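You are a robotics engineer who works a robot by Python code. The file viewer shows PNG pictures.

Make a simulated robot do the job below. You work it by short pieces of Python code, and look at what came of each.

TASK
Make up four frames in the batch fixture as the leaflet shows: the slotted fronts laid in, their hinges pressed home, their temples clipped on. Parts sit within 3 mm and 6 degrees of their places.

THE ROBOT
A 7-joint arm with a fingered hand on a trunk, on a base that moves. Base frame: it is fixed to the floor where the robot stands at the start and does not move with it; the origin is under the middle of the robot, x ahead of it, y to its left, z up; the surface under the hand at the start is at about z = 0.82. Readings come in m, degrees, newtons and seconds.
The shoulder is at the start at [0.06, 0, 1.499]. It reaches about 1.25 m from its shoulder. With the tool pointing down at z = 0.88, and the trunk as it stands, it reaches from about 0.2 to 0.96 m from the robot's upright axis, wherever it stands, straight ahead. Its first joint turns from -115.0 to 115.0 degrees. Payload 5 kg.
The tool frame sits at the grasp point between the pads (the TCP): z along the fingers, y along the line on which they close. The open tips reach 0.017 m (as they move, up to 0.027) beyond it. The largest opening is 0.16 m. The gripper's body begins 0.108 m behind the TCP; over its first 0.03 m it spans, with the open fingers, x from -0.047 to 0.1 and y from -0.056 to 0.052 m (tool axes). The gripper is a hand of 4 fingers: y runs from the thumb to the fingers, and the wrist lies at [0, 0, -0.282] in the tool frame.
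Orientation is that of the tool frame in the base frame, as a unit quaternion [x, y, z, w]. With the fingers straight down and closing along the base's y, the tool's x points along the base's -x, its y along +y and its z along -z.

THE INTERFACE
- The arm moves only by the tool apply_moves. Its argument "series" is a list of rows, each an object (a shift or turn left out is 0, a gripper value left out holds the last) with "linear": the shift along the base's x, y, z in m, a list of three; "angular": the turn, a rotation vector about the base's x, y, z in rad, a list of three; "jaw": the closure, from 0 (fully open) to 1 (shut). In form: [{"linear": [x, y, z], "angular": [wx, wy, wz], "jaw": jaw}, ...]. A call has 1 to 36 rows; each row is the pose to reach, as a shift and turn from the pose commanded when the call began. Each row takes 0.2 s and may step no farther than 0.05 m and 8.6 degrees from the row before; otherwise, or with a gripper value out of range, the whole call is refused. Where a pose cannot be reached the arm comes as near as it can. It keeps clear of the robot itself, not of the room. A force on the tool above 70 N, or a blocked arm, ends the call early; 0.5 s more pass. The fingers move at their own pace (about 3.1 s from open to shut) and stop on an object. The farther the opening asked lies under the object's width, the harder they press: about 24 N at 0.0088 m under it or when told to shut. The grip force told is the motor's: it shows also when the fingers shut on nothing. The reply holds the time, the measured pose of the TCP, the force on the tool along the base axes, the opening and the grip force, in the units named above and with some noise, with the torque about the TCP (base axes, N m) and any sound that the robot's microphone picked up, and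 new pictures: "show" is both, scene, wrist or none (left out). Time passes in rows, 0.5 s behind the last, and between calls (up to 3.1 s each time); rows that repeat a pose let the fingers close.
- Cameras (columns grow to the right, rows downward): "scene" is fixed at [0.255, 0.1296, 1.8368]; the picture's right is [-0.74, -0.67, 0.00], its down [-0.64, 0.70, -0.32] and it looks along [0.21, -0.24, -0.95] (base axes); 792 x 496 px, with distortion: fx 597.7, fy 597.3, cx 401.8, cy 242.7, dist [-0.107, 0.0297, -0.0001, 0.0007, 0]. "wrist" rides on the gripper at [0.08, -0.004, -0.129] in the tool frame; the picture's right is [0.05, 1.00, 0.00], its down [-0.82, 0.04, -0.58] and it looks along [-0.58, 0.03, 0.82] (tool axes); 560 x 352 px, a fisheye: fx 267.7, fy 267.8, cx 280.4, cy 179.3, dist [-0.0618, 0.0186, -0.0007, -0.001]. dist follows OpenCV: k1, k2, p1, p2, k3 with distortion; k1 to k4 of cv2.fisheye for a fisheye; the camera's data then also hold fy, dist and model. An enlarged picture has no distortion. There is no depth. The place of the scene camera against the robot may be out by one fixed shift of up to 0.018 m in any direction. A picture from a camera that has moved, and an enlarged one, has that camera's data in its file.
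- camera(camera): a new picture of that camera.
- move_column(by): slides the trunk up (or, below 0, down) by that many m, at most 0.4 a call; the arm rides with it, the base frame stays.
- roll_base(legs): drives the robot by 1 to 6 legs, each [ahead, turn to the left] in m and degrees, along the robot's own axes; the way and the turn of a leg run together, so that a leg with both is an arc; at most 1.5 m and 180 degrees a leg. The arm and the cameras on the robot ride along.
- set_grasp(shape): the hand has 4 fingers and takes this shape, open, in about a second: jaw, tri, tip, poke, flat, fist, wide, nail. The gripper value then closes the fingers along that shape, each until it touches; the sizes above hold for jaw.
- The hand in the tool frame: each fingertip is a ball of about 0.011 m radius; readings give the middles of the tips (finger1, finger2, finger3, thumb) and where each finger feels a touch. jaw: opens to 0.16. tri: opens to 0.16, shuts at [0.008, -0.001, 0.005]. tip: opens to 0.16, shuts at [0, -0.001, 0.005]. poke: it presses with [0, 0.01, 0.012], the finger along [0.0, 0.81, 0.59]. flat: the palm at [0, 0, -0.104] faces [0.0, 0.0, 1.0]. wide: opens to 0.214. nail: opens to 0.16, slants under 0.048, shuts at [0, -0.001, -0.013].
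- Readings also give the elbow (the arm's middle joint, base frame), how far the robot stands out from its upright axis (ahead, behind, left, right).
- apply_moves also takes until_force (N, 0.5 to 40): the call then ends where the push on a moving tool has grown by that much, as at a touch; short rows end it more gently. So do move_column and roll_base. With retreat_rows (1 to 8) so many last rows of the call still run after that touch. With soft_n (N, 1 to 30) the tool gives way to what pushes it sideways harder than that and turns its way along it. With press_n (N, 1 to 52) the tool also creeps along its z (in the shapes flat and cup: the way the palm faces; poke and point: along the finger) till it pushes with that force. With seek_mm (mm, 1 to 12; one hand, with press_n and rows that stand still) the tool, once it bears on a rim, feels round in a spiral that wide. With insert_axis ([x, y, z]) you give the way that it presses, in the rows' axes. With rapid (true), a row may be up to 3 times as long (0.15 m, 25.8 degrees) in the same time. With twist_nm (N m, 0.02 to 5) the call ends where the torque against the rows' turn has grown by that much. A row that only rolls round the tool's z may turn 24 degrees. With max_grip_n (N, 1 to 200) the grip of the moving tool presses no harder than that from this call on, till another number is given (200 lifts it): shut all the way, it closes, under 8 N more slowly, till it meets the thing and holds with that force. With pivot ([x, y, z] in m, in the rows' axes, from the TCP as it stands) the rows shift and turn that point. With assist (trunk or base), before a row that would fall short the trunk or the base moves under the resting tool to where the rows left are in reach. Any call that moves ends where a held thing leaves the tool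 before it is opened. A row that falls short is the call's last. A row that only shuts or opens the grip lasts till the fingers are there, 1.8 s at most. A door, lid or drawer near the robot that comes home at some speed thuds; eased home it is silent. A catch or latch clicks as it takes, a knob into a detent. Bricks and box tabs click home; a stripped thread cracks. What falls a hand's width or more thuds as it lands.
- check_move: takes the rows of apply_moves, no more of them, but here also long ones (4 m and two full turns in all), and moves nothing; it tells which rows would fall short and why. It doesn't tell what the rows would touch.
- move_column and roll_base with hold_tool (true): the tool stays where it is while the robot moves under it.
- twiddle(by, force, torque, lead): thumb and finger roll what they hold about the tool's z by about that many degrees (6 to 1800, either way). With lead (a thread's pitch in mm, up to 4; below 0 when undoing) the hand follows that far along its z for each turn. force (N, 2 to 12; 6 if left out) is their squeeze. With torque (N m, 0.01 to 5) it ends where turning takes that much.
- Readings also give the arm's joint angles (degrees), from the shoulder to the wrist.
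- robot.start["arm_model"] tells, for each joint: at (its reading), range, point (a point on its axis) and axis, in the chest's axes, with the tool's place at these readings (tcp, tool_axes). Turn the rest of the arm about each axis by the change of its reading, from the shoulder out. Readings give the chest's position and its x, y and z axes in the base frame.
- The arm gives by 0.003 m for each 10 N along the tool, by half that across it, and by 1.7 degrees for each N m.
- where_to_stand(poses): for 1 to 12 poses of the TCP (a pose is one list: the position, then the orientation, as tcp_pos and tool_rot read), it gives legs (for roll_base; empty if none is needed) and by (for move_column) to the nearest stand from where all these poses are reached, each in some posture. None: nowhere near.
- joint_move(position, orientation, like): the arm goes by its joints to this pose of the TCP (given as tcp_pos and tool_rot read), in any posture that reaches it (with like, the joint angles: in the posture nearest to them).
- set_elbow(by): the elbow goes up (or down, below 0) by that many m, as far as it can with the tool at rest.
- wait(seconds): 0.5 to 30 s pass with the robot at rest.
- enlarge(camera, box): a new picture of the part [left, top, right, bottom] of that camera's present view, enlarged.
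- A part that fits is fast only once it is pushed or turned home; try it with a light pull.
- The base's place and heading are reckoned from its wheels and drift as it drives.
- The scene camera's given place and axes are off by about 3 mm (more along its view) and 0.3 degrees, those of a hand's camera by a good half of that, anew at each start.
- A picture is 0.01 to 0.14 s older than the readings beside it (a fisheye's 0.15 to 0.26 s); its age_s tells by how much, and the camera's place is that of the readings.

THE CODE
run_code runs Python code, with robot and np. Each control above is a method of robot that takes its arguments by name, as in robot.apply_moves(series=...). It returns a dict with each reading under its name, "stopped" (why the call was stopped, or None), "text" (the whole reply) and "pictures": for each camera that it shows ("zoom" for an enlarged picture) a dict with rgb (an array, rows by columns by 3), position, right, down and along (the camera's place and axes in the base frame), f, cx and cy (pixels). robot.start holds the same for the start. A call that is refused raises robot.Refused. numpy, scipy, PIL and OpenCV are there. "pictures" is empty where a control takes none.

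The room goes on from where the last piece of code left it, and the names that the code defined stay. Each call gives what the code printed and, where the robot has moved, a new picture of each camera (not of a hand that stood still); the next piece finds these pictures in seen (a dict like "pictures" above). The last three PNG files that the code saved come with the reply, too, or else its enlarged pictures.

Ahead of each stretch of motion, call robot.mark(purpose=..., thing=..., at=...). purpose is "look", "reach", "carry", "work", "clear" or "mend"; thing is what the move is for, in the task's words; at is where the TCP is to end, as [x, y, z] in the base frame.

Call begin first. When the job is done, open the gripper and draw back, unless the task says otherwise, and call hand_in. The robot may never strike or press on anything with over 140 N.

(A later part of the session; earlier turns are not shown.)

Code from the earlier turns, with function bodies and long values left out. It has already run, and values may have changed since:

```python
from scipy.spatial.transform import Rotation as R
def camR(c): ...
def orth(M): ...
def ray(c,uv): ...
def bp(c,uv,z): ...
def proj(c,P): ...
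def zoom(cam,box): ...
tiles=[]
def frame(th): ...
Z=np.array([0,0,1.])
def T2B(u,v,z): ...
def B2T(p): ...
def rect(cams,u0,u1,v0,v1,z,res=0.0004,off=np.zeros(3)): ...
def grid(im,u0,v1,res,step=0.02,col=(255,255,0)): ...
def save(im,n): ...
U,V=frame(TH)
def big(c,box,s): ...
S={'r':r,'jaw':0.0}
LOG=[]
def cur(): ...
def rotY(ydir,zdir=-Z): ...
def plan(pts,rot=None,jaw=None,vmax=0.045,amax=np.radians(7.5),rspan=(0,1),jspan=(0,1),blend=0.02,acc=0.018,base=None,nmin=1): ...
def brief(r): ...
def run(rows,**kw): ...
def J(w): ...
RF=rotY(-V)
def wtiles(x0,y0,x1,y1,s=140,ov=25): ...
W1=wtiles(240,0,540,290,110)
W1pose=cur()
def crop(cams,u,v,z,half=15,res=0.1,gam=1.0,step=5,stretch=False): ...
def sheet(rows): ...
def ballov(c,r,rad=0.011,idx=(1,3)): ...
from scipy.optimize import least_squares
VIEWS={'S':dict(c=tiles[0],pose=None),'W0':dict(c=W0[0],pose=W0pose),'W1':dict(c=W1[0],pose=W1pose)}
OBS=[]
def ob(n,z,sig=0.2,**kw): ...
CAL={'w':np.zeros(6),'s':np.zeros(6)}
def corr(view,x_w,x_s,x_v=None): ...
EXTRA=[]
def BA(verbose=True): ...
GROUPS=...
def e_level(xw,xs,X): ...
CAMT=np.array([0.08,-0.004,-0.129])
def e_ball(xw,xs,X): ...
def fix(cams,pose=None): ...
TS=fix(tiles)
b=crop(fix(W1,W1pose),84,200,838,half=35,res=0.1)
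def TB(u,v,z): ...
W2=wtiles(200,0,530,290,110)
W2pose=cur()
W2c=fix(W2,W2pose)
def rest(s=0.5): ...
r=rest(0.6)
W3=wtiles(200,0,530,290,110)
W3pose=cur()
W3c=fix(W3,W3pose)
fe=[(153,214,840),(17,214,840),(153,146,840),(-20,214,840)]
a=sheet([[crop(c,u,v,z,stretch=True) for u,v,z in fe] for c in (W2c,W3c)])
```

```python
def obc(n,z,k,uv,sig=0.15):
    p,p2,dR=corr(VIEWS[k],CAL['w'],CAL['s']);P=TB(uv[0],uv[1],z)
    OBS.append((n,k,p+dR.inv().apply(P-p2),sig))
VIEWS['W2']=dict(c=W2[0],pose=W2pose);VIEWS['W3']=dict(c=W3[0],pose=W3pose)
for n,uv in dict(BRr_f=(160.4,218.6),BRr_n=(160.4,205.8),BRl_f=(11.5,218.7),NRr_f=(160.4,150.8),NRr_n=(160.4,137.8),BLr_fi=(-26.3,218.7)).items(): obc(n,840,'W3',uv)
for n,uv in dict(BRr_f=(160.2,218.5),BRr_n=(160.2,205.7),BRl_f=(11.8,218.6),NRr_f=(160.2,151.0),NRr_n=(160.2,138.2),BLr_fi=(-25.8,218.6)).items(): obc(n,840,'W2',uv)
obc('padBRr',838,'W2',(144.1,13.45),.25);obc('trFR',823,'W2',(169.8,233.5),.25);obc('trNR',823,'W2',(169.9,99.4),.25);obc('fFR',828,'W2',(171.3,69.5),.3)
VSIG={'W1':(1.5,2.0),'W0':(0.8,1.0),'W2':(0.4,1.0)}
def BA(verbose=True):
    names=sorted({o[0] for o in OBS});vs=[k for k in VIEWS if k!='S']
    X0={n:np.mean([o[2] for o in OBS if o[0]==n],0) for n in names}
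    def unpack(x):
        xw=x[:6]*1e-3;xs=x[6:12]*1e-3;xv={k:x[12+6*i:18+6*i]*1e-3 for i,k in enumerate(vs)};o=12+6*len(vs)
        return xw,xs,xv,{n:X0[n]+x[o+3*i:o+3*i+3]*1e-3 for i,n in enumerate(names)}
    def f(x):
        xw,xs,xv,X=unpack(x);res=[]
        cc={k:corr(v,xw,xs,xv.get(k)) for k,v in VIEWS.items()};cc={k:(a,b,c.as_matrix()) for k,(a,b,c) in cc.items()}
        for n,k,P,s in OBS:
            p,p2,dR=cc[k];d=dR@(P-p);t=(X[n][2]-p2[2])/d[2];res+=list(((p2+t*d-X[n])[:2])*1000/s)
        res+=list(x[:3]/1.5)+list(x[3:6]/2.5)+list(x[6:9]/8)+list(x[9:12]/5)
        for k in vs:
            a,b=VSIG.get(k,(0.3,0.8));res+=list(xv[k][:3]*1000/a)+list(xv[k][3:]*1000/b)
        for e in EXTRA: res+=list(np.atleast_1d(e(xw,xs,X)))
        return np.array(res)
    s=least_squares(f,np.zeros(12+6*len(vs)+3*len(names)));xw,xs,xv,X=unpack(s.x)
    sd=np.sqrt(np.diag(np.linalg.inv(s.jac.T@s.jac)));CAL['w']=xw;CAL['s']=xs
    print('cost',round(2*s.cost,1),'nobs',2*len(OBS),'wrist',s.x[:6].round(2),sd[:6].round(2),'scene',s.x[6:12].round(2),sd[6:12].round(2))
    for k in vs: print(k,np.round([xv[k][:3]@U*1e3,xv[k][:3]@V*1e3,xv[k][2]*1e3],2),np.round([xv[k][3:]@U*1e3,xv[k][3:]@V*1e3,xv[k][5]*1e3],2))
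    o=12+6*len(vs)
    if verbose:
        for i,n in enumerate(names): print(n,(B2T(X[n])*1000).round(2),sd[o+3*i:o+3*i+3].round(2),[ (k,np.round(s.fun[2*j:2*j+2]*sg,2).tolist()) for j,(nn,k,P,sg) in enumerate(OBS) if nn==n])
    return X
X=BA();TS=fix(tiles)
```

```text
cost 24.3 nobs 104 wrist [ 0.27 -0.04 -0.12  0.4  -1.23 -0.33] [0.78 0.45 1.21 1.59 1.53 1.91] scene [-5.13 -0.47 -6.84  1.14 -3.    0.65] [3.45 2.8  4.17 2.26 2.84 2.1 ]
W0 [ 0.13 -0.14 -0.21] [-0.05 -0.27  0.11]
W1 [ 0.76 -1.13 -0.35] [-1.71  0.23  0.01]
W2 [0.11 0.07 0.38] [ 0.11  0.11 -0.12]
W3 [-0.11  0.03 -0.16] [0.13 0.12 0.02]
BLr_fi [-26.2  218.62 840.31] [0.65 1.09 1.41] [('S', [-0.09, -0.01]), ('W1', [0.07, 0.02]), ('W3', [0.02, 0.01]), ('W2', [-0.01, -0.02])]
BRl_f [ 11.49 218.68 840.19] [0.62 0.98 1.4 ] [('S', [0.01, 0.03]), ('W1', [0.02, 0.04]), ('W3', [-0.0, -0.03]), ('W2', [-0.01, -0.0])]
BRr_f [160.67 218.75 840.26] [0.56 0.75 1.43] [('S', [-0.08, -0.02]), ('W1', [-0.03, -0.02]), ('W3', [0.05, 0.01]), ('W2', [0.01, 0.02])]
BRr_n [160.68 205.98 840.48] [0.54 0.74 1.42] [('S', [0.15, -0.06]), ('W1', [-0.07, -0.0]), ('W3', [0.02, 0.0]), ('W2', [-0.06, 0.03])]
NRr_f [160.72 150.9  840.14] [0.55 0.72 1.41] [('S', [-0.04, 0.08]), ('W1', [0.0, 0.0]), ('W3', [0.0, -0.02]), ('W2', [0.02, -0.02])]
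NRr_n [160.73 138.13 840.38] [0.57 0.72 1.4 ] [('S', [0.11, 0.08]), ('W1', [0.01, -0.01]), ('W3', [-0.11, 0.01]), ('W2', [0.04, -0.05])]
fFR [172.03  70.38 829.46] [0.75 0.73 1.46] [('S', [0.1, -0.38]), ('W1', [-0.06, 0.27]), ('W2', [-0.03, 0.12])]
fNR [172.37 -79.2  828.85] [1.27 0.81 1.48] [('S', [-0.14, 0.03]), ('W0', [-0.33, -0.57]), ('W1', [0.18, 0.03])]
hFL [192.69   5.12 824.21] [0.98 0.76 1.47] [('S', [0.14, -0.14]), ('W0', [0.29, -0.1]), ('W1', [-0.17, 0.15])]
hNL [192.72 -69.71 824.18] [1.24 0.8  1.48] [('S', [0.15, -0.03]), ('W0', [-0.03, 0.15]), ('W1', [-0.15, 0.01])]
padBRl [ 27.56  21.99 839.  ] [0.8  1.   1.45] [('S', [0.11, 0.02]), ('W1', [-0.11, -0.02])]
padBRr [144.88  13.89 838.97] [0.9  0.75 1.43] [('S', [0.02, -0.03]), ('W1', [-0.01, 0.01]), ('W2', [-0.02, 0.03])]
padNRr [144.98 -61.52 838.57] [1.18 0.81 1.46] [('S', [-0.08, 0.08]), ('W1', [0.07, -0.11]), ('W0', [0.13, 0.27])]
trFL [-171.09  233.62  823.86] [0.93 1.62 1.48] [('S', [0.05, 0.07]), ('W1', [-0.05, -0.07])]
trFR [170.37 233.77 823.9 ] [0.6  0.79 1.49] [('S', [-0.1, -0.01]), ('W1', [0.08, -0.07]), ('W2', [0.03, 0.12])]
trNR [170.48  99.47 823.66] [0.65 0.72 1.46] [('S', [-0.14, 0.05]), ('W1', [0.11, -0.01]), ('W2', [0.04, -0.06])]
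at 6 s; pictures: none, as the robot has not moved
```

```python
S['cmd']=(TB(85.0,210.3,862.4),R.from_rotvec(np.radians(0.19*U+0.29*V+0.13*Z))*RF)
ERR=[]
def run(rows,**kw):
    r=robot.apply_moves(series=rows,**kw);S['r']=r;LOG.append(r)
    js=[x['jaw'] for x in rows if 'jaw' in x]
    if js: S['jaw']=js[-1]
    brief(r)
    if r['stopped'] or 'press_n' in kw or 'soft_n' in kw: S['cmd']=cur()
    else:
        l=rows[-1];S['cmd']=(S['cmd'][0]+np.array(l.get('linear',[0,0,0])),R.from_rotvec(l.get('angular',[0,0,0]))*S['cmd'][1])
        e=(B2T(cur()[0])-B2T(S['cmd'][0]))*1000;er=(cur()[1]*S['cmd'][1].inv()).as_rotvec(degrees=True)
        print('   err vs cmd',e.round(1),np.round([er@U,er@V,er[2]],2));ERR.append((r['joint angles'],e,er))
    return r
_known=('clock','tcp_pos','tool_rot','ft_force','moment','gripper_width','gripper_force','shape','fingertips','joint angles','elbow','trunk travel','robot x','stands out','chest','joints allow')
def brief(r):
    p=B2T(r['tcp_pos'])*1000
    e=(R.from_quat(r['tool_rot'])*S.get('Rref',R.identity()).inv()).as_rotvec(degrees=True)
    f=np.array(r['ft_force'])
    print('t=%.1f uvz=%s rot=%s F(uvz)=%s w=%.1f g=%.1f stop=%s'%(r['clock'],p.round(1),np.round([e@U,e@V,e[2]],2),np.round([f@U,f@V,f[2]],1),r['gripper_width']*1000,r['gripper_force'],r['stopped']))
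    for l in r['text'].split('\n'):
        if not l.startswith(_known): print('   |',l)
r=run(plan([TB(86.05,206.8,852),TB(86.05,206.8,842.5)],RF,vmax=0.006,acc=0.005,blend=0.004),until_force=4)
print(r['fingertips'],r['joint angles'])
z1=zoom('wrist',[200,70,380,230]);save(z1['rgb'],'a')
```

```text
t=7.9 uvz=[ 87.5 206.1 841.6] rot=[ 0.22  0.13 -0.04] F(uvz)=[0.3 0.1 1. ] w=38.3 g=0.0 stop=stopped in row 4: the force on the tool changed by as much as was asked; the commanded pose now lies on the row's line, as far along as the tool got
   | touch: [-, [0.0035, 0.028, 0.0194], -, -]
   | stopped in row 4: the force on the tool changed by as much as was asked; the commanded pose now lies on the row's line, as far along as the tool got
[[0.0307, 0.1247, -0.0155], [0.0001, 0.0286, 0.0059], [-0.0305, 0.1246, -0.0145], [-0.0004, -0.0314, 0.0042]] [24.1, 76.7, 9.5, 96.7, -54.0, 11.2, -125.9]
at 8 s; pictures: scene, wrist, a.png
```

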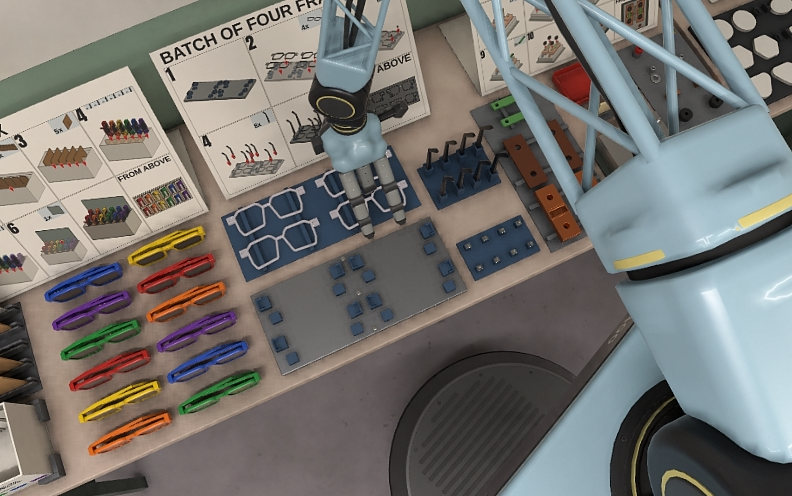

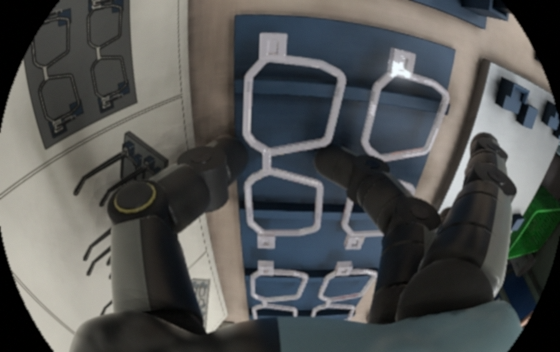

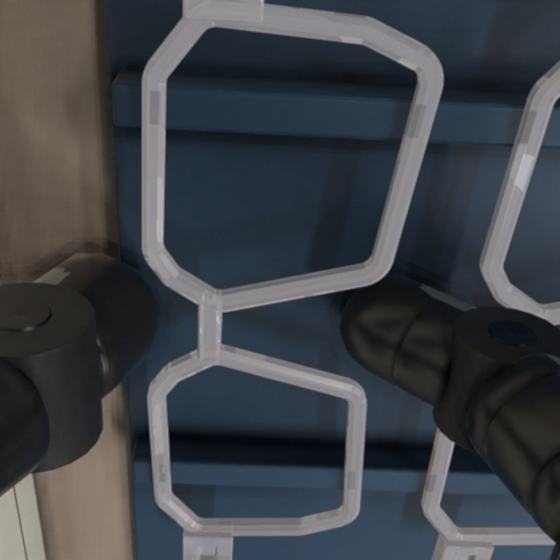

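```python
r=run(plan([TB(86.05,206.8,842.6)],RF,J(0.027),nmin=3,jspan=(0.3,1)))
print(r['fingertips'],r['joint angles'])
```

```text
t=8.9 uvz=[ 84.6 206.7 843.9] rot=[-0.13 -0.19 -0.04] F(uvz)=[-0.8  0.3  0.7] w=28.6 g=6.2 stop=None
   | touch: [-, -, -, [-0.0013, -0.0197, 0.0047]]
   err vs cmd [-1.5 -0.1  1.3] [-0.13 -0.19 -0.04]
[[0.0299, 0.1226, -0.0133], [0.0004, 0.0212, 0.0043], [-0.0296, 0.1227, -0.0133], [0.0001, -0.0256, 0.0029]] [23.9, 76.7, 9.8, 96.4, -53.8, 12.2, -125.9]
at 9 s; pictures: scene, wrist
```

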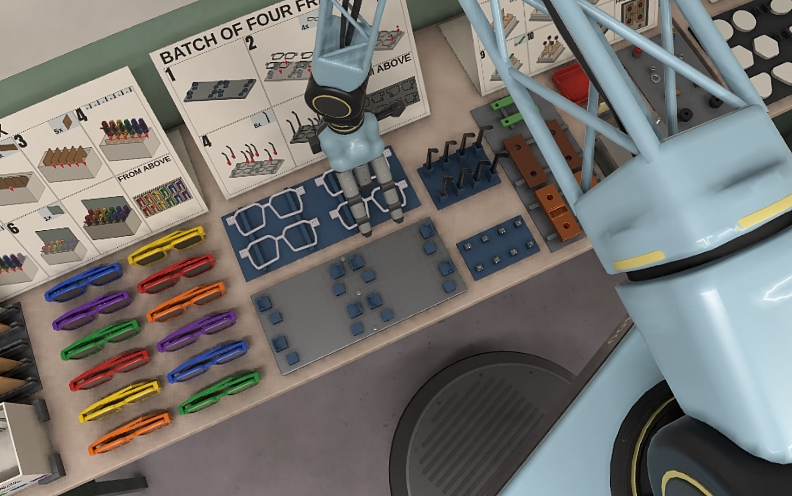

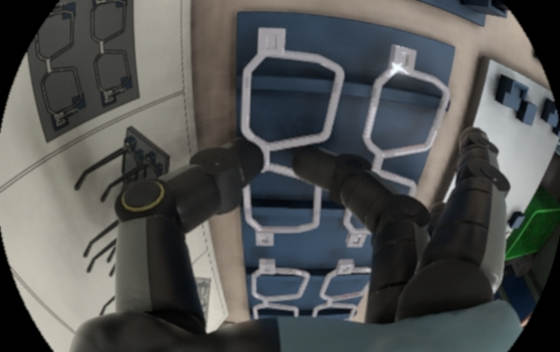

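```python
z1=zoom('wrist',[220,105,340,215]);save(ballov(z1,S['r']),'a')
Wc=fix(wtiles(210,10,370,260,110),cur())
a=crop(Wc,86,205,837,half=80,res=0.2,step=10);b=crop(TS,86,205,837,half=80,res=0.2,step=10);save(np.hstack([a,b]),'b')
print(S['r']['text'])
```

```text
clock: 8.9
tcp_pos: [0.6355, -0.1604, 0.8439]
tool_rot: [-0.555, 0.832, 0.0, -0.002]
ft_force: [0.6, 0.6, 0.7]
moment: [-0.03, -0.01, -0.04]
gripper_width: 0.0286
gripper_force: 6.2
shape: tip
fingertips: [[0.0299, 0.1226, -0.0133], [0.0004, 0.0212, 0.0043], [-0.0296, 0.1227, -0.0133], [0.0001, -0.0256, 0.0029]]
touch: [-, -, -, [-0.0013, -0.0197, 0.0047]]
joint angles: [23.9, 76.7, 9.8, 96.4, -53.8, 12.2, -125.9]
elbow: [0.5182, -0.1955, 1.569]
joints allow a turn about the tool's z of: [360.0, -60.0]
trunk travel left (down, up): [-0.853, 0.137]
robot x, y, heading: [0.0009, -0.0041, -0.4]
stands out: [0.716, 0.31, 0.35, 0.35]
chest position: [0.0004, 0.0013, 1.4988]
chest axes: [[1.0, 0.0, 0.0], [0.0, 1.0, 0.0001], [0.0, -0.0001, 1.0]]
at 9 s; pictures: a.png, b.png
```

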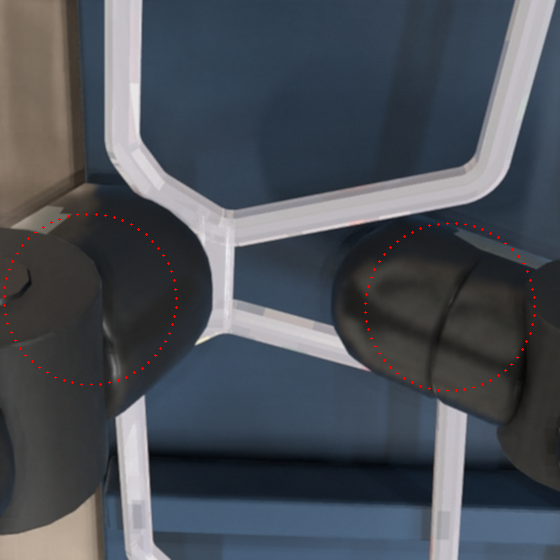

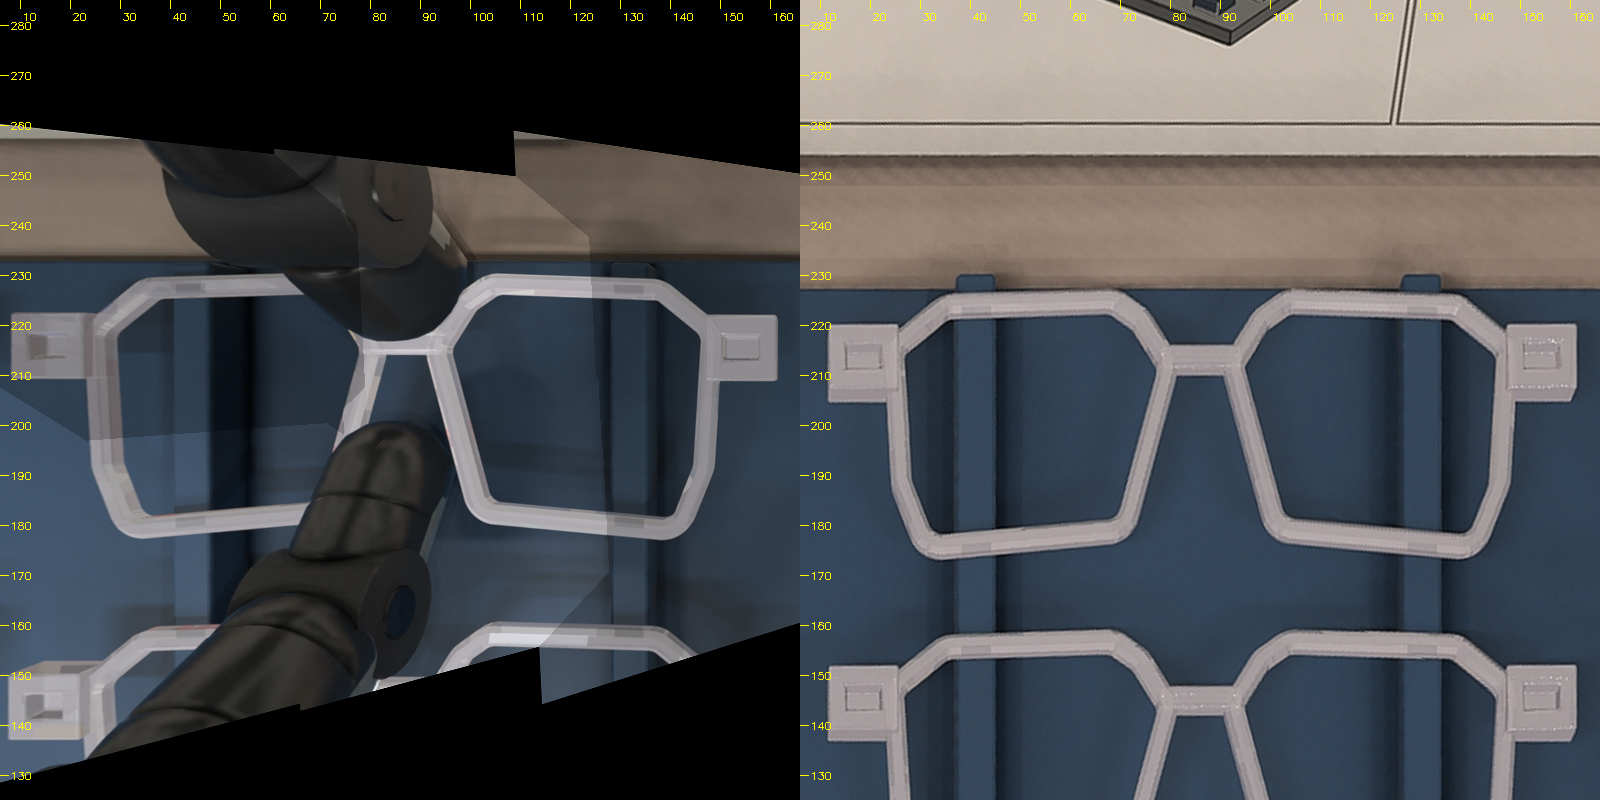

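```python
d=(U*1.0+V*1.0-Z*1.9)/1000
rows=[{'linear':d.tolist()},{'linear':d.tolist()},{'linear':d.tolist(),'jaw':J(0.012)},{'linear':d.tolist(),'jaw':J(0.012)},{'linear':d.tolist(),'jaw':J(0.012)}]
r=run(rows,max_grip_n=7)
print(r['fingertips'],r['joint angles'])
z1=zoom('wrist',[220,105,340,215]);save(ballov(z1,S['r']),'a')
Wc=fix(wtiles(210,10,370,260,110),cur())
a=crop(Wc,86,205,839.5,half=80,res=0.15,step=10);save(a,'b')
```

```text
t=10.4 uvz=[ 86.8 208.5 842. ] rot=[-0.03 -0.25  0.12] F(uvz)=[-1.2  0.3  3. ] w=21.1 g=6.8 stop=None
   | mean force: [-0.06, 0.09, 3.11]
   | touch: [-, [0.0, 0.0145, 0.0065], -, [-0.0003, -0.0168, 0.0059]]
   err vs cmd [-0.3  0.7  1.3] [-0.03 -0.25  0.12]
[[0.03, 0.0994, 0.0023], [-0.0003, 0.0185, 0.0057], [-0.0296, 0.1008, 0.0032], [-0.0001, -0.0228, 0.0034]] [24.0, 76.9, 9.9, 96.1, -53.8, 12.2, -126.0]
at 11 s; pictures: scene, wrist, a.png, b.png
```

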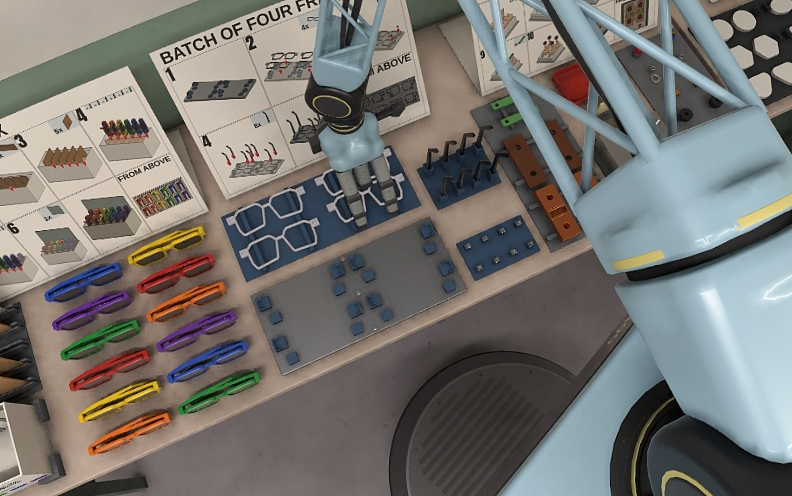

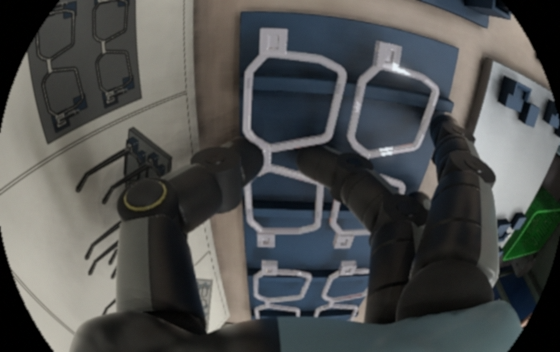

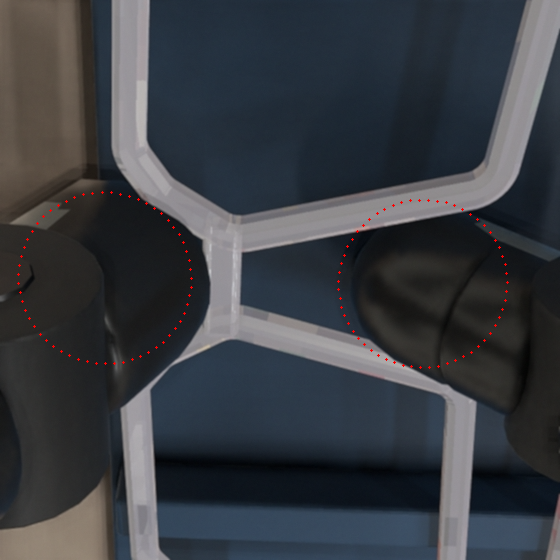

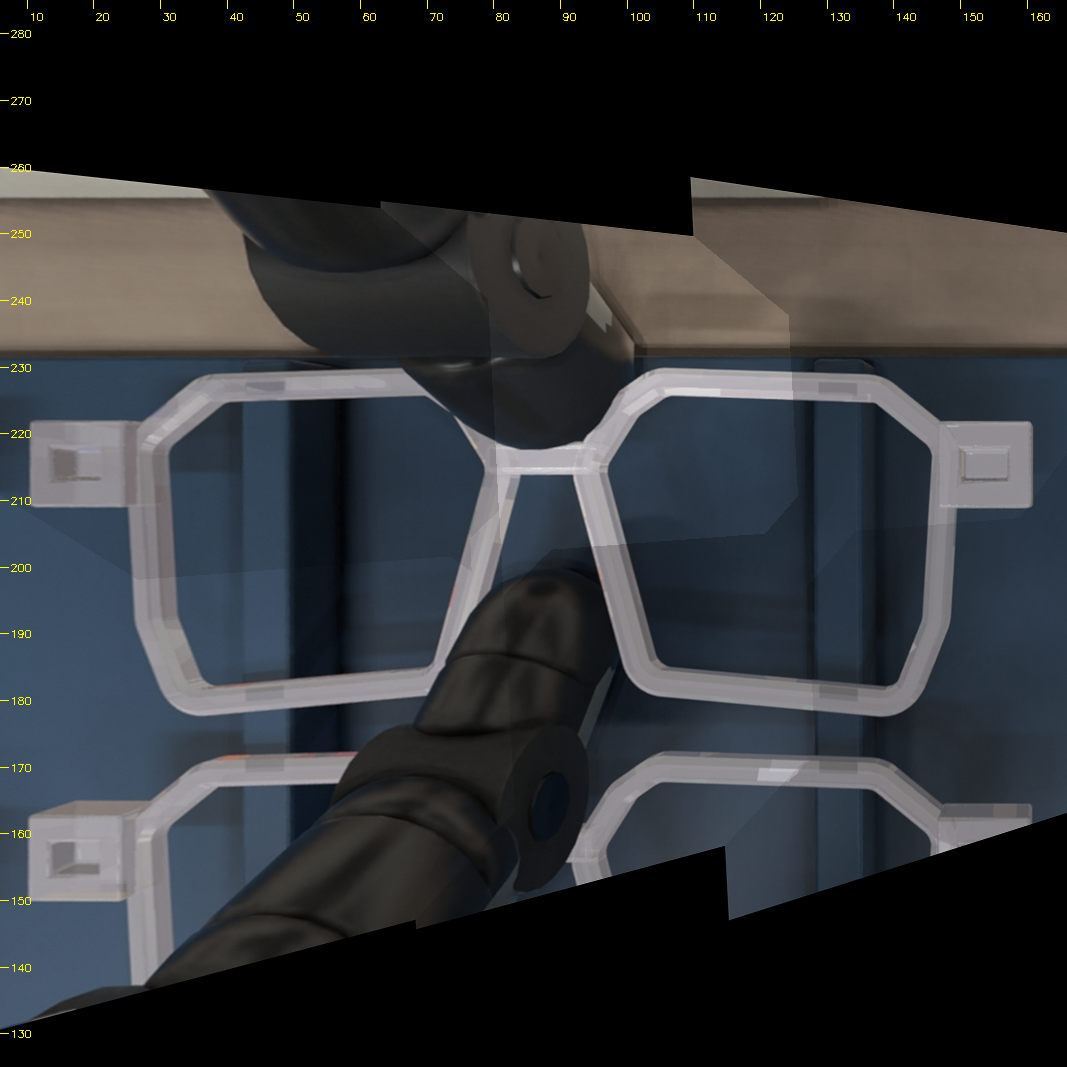

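```python
EXTRA.append(lambda xw,xs,X:(X['trNR'][2]*1000-822.8)/0.4)
X=BA(False);TS=fix(tiles)
print({n:(B2T(X[n])*1000).round(1).tolist() for n in ['BRr_f','BRl_f','padBRr','padNRr','fFR','trNR']})
zz=B2T(X['padBRr'])[2]*1000
fe=[(-160,48),(-18,48),(17,48),(157,48)]
a=sheet([[crop(TS,u,v-dv,zz,gam=0.7) for u,v in fe] for dv in (0,75)]);save(a,'a')
```

```text
cost 24.7 nobs 104 wrist [-0.01 -0.06  0.39  0.56 -1.06 -0.79] [0.6  0.45 0.81 1.56 1.5  1.73] scene [-5.57  0.02 -6.36  1.17 -3.01  1.07] [3.37 2.66 4.09 2.26 2.84 1.97]
W0 [ 0.16 -0.24 -0.2 ] [-0.12 -0.27  0.2 ]
W1 [ 0.75 -1.12 -0.3 ] [-1.69  0.27 -0.02]
W2 [0.11 0.08 0.35] [ 0.14  0.12 -0.13]
W3 [-0.12  0.04 -0.18] [0.15 0.11 0.01]
{'BRr_f': [160.4, 218.8, 839.5], 'BRl_f': [11.0, 218.7, 839.4], 'padBRr': [144.7, 13.7, 838.2], 'padNRr': [144.8, -61.8, 837.8], 'fFR': [171.8, 70.3, 828.7], 'trNR': [170.3, 99.4, 822.9]}
at 11 s; pictures: a.png
```

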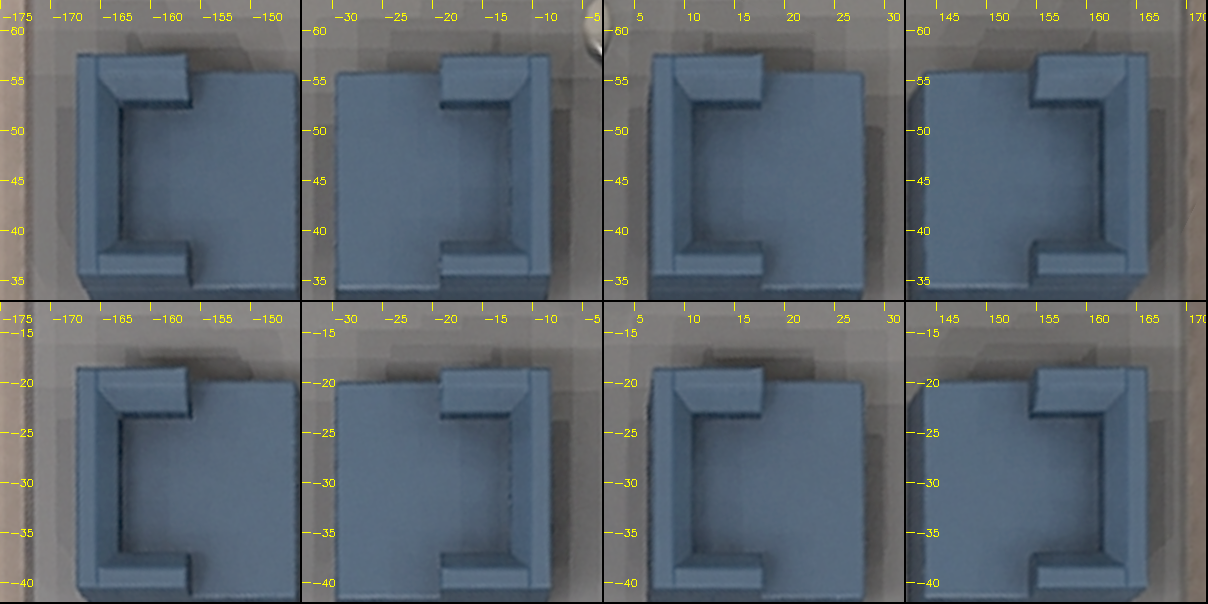

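```python
NEST={'BL':(-87.4,45.1),'BR':(86.0,45.1),'NL':(-87.4,-30.6),'NR':(86.0,-30.6)}
robot.mark(purpose='carry',thing='slotted front',at=TB(-86.2,38.1,846.7).tolist())
def hold(rows,n=1): return rows+[dict(rows[-1]) for _ in range(n)]
rows=plan([TB(86.8,206.5,878),TB(-86.2,38.1,882),TB(-86.2,38.1,856)],RF,blend=0.018,acc=0.012)
r=run(hold(rows,1))
print(r['fingertips'],r['joint angles'])
Wc=fix(wtiles(210,0,370,260,110),cur())
zt=B2T(cur()[0])[2]*1000-2.6
a=sheet([[crop(Wc,u,45,z,half=20,stretch=True) for u in (-155,-20)] for z in (zt,843.5)]);save(a,'a')
z1=zoom('scene',[245,245,377,328]);save(z1['rgb'],'b')
```

```text
t=13.0 uvz=[-85.6  35.9 855.8] rot=[-0.41  0.   -0.13] F(uvz)=[ 0.7  0.6 -0.1] w=21.1 g=7.4 stop=None
   | touch: [-, [0.0004, 0.014, 0.0062], -, [0.0001, -0.0152, 0.0045]]
   err vs cmd [ 0.3 -1.5  1.1] [-0.45 -0.25 -0.01]
[[0.0304, 0.0978, 0.0039], [-0.0003, 0.0185, 0.0057], [-0.0292, 0.0981, 0.0043], [-0.0001, -0.0228, 0.0034]] [-11.8, 73.4, -4.6, 112.2, -42.9, -6.9, -104.2]
at 13 s; pictures: scene, wrist, a.png, b.png
```

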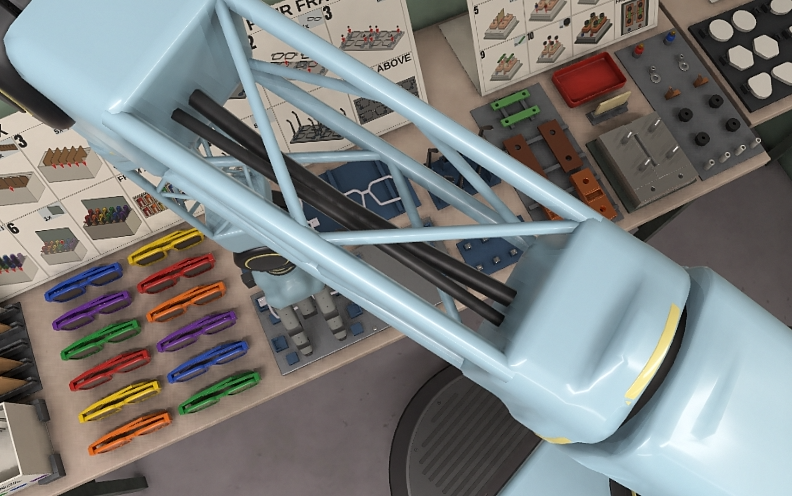

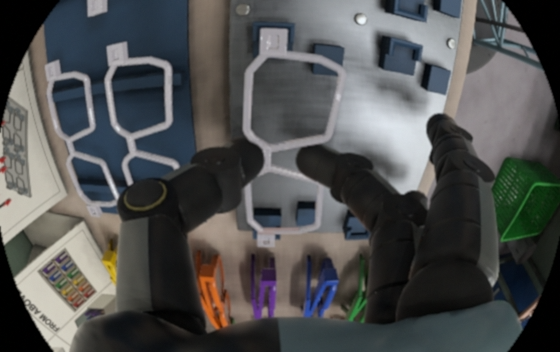

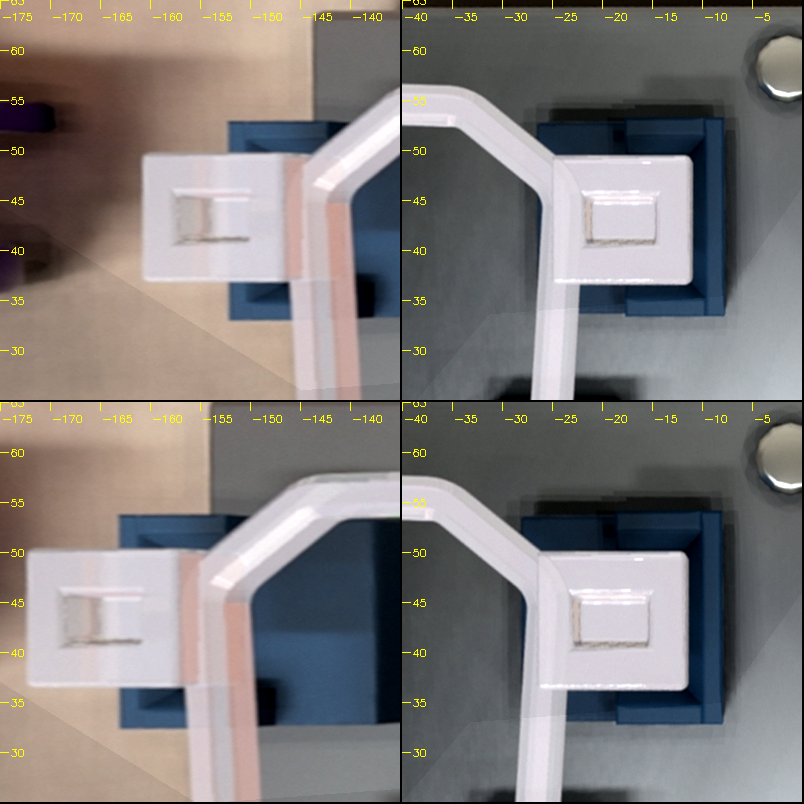

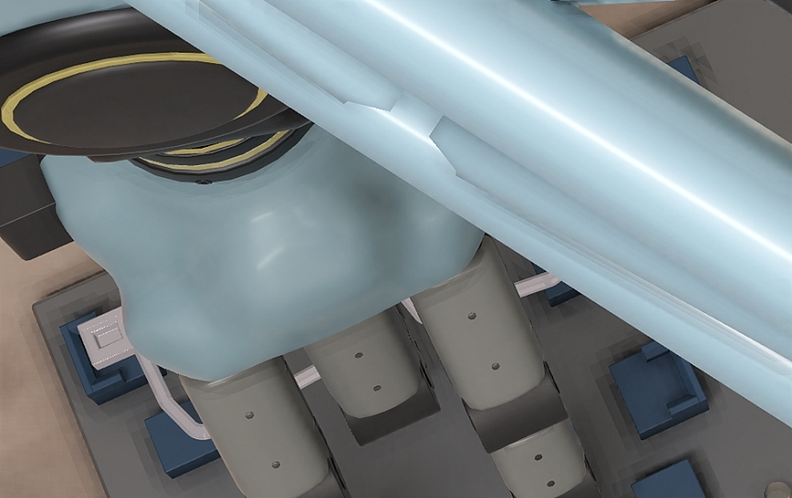

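```python
print(S['r']['chest position'],S['r']['chest axes'],S['r']['robot x, y, heading'])
def rel(steps,rot=None,jaw=None):
    rows=[]
    for i,s in enumerate(steps):
        row={'linear':((U*s[0]+V*s[1]+Z*s[2])/1000).tolist()}
        if rot is not None: row['angular']=np.radians(U*rot[0]+V*rot[1]+Z*rot[2]).tolist()
        if jaw is not None: row['jaw']=jaw
        rows.append(row)
    return rows
r=run(rel([(-1.2,0.1,-3),(-1.2,0.1,-6),(-1.2,0.1,-8.5),(-1.2,0.1,-10.5),(-1.2,0.1,-12),(-1.2,0.1,-13.5)],rot=(0.2,0,0.15)),until_force=3)
print(r['fingertips'],r['joint angles'])
Wc=fix(wtiles(210,0,370,260,110),cur())
zt=B2T(cur()[0])[2]*1000-2.5
a=sheet([[crop(Wc,u,45,z,half=20,stretch=True) for u in (-155,-20)] for z in (zt,)]);save(a,'a')
z1=zoom('scene',[245,265,315,325]);save(z1['rgb'],'b')
```

```text
[0.0006, 0.0016, 1.4988] [[1.0, 0.0, -0.0002], [0.0, 1.0, 0.0], [0.0002, 0.0, 1.0]] [0.0009, -0.0041, -0.4]
t=14.3 uvz=[-88.1  38.3 849.4] rot=[ 0.19  0.29 -0.04] F(uvz)=[-0.8 -0.3 -0.8] w=21.3 g=7.1 stop=stopped in row 4: the force on the tool changed by as much as was asked; the commanded pose now lies on the row's line, as far along as the tool got
   | touch: [-, [0.0011, 0.0145, 0.006], -, [0.0002, -0.0137, 0.0036]]
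   | stopped in row 4: the force on the tool changed by as much as was asked; the commanded pose now lies on the row's line, as far along as the tool got
[[0.0304, 0.0978, 0.0039], [0.0, 0.0187, 0.0065], [-0.0292, 0.0981, 0.0043], [-0.0003, -0.0214, 0.0039]] [-12.4, 74.2, -5.1, 111.8, -39.4, -8.0, -107.2]
at 14 s; pictures: scene, wrist, a.png, b.png
```

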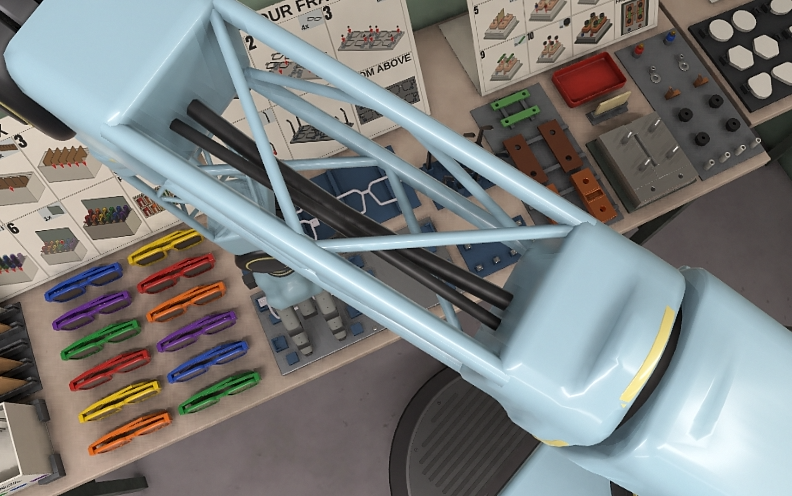

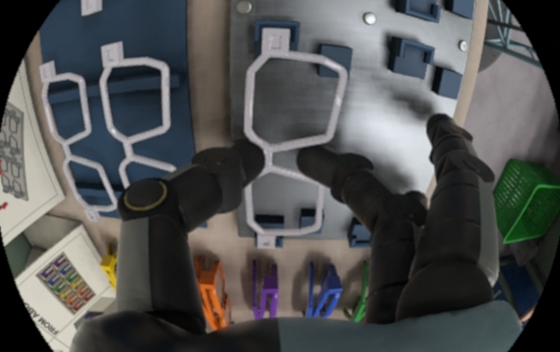

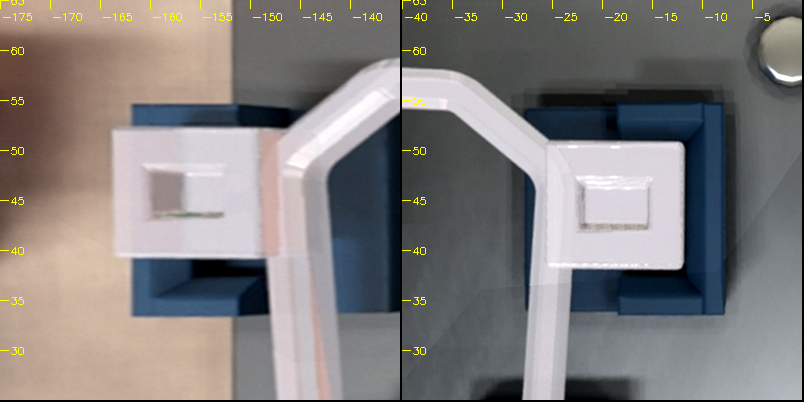

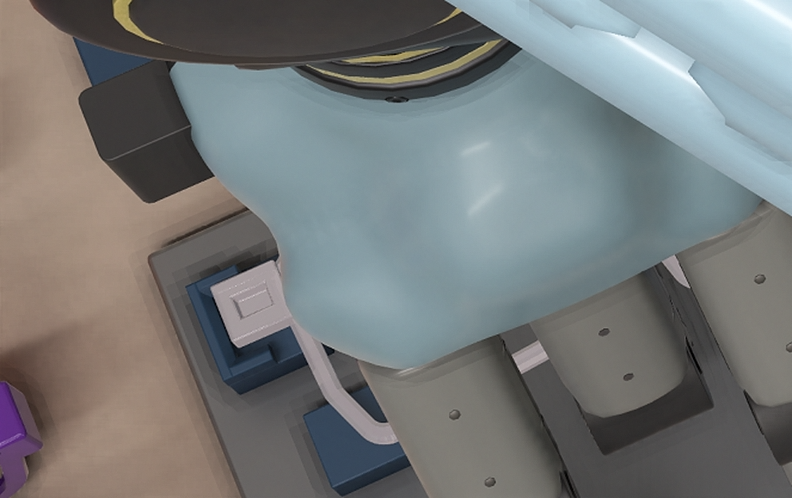

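```python
r=run(rel([(0.4,-1.4,0),(0.5,-1.5,-1.5),(0.5,-1.5,-3),(0.5,-1.5,-4.5),(0.5,-1.5,-6),(0.5,-1.5,-7)],rot=(0,0,0.2)),until_force=4)
print(r['fingertips'],r['joint angles'])
def lookfront(n,zt=None):
    Wc=fix(wtiles(210,0,370,260,110),cur());u0,v0=NEST[n]
    zt=B2T(cur()[0])[2]*1000-2.5 if zt is None else zt
    a=sheet([[crop(Wc,u0+u,v0,zt,half=20,stretch=True) for u in (-67.7,67.7)]]);save(a,'a');return Wc
Wc=lookfront('BL')
z1=zoom('scene',[245,265,315,325]);save(z1['rgb'],'b')
```

```text
t=15.6 uvz=[-86.   38.  848.2] rot=[0.25 0.38 0.28] F(uvz)=[-1.6 -0.2  1.3] w=19.3 g=5.3 stop=stopped in row 4: the force on the tool changed by as much as was asked; the commanded pose now lies on the row's line, as far along as the tool got
   | touch: [-, [0.0028, 0.0135, 0.0059], -, [0.0015, -0.0158, 0.0046]]
   | stopped in row 4: the force on the tool changed by as much as was asked; the commanded pose now lies on the row's line, as far along as the tool got
[[0.0303, 0.1001, 0.0022], [0.0, 0.0187, 0.0065], [-0.0299, 0.0995, 0.002], [-0.0007, -0.0228, 0.0041]] [-12.6, 74.4, -5.3, 111.8, -39.6, -8.3, -107.3]
at 16 s; pictures: scene, wrist, a.png, b.png
```

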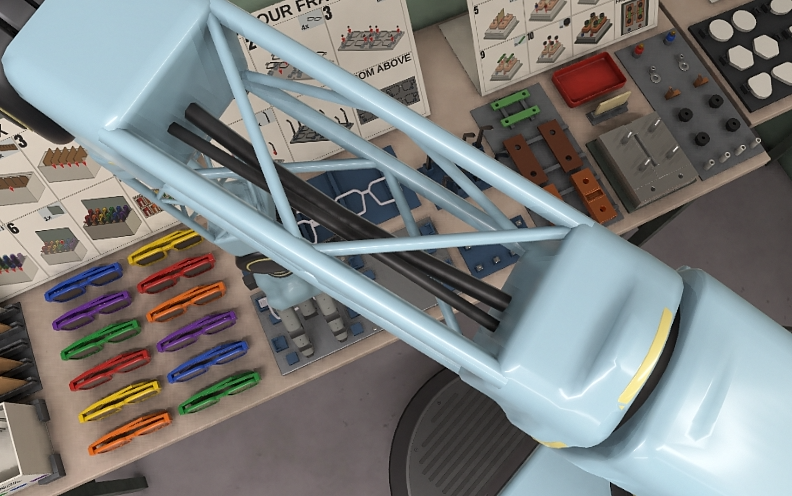

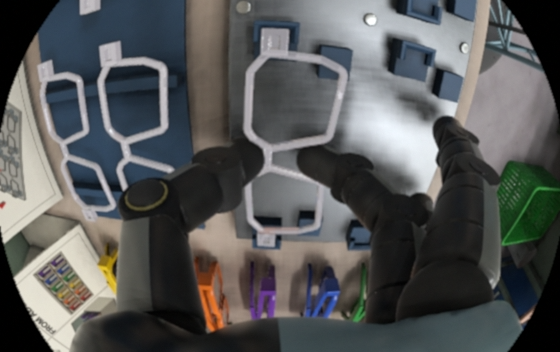

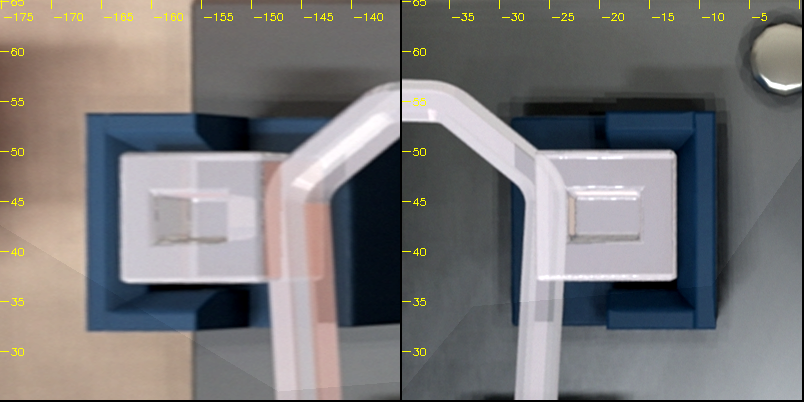

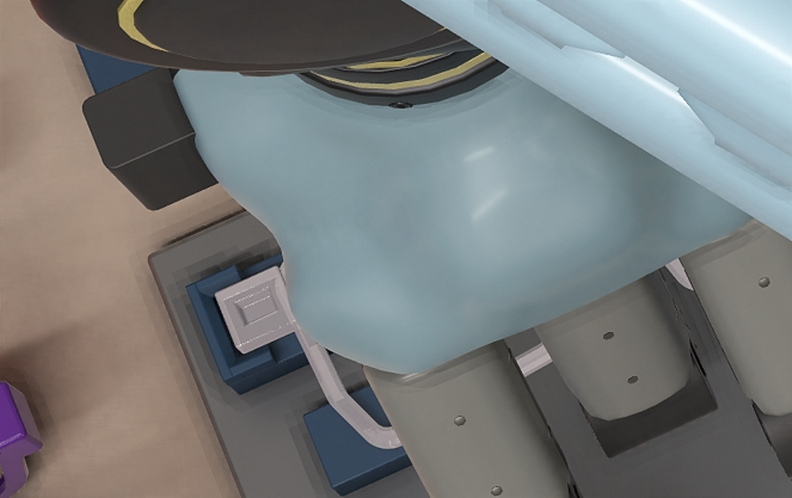

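```python
robot.mark(purpose='clear',thing='slotted front',at=TB(-86,38,880).tolist())
rows=rel([(-0.5,0,-1.0)])+rel([(-0.5,0,-1.0)]*2,jaw=J(0.036))
r=run(rows)
print(r['fingertips'])
Wc=lookfront('BL',844)
```

```text
t=18.3 uvz=[-86.9  35.6 849.1] rot=[-0.13  0.22  0.38] F(uvz)=[ 0.5 -2.   4.2] w=36.0 g=0.0 stop=None
   | mean force: [-0.38, -0.2, 4.54]
   | touch: [-, [0.0025, 0.0286, 0.0193], -, -]
   err vs cmd [-0.4 -2.4  1.9] [-0.38 -0.16  0.1 ]
[[0.0299, 0.1242, -0.0149], [0.0005, 0.03, 0.0067], [-0.0299, 0.1244, -0.0154], [0.0002, -0.0312, 0.0037]]
at 18 s; pictures: scene, wrist, a.png
```

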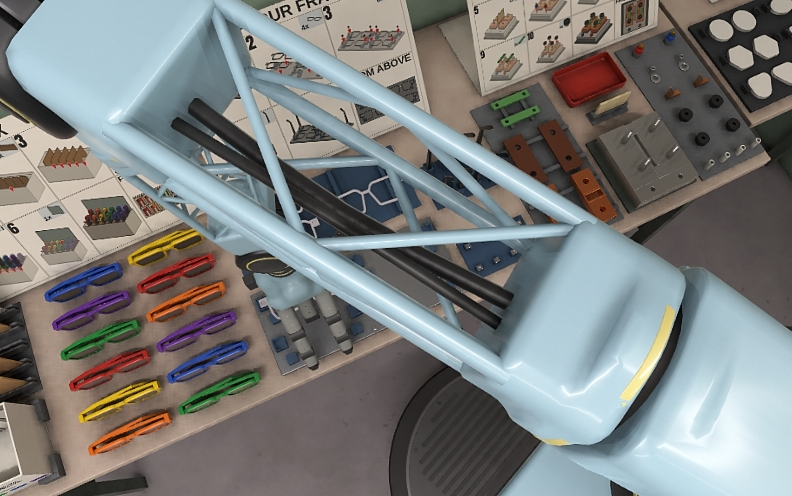

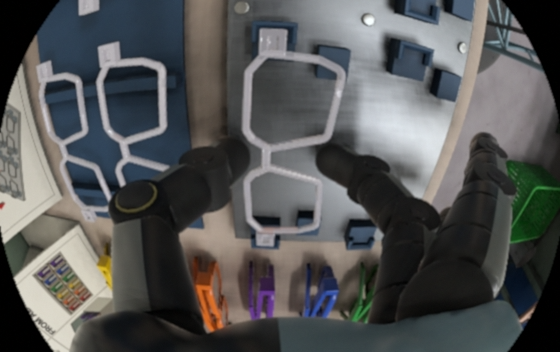

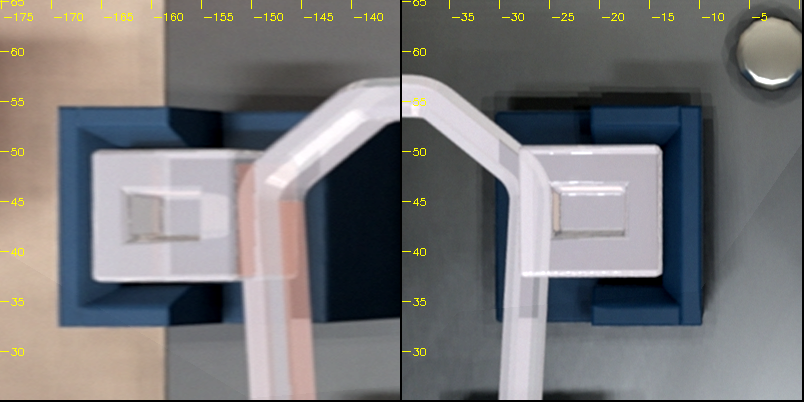

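```python
robot.mark(purpose='reach',thing='slotted front',at=TB(86,149.3,842.5).tolist())
rows=plan([TB(-86.9,36,885),TB(86,149.3,885),TB(86,149.3,860)],RF,J(0.038),blend=0.018,acc=0.012)
print(len(rows))
r=run(hold(rows,1))
def lookat(u0,v0,zt,half=20):
    Wc=fix(wtiles(210,0,370,280,110),cur())
    return sheet([[crop(Wc,u0+u,v0,zt,half=half,stretch=True) for u in (-67.7,67.7)]])
a=lookat(86,156,839.4,15);rest(0.5);b=lookat(86,156,839.4,15);save(np.vstack([a,b]),'a')
```

```text
9
t=20.5 uvz=[ 84.3 149.7 856.5] rot=[ 0.1   0.35 -0.04] F(uvz)=[ 0.1  0.5 -0.3] w=35.9 g=0.0 stop=None
   err vs cmd [-2.2 -2.1 -1.6] [-0.29  0.19  0.06]
t=21.0 uvz=[ 84.5 149.9 857. ] rot=[ 0.13  0.19 -0.04] F(uvz)=[-0.5 -0.2 -0.3] w=36.0 g=0.1 stop=None
   | mean force: [-0.15, 0.2, -0.09]
at 21 s; pictures: scene, wrist, a.png
```

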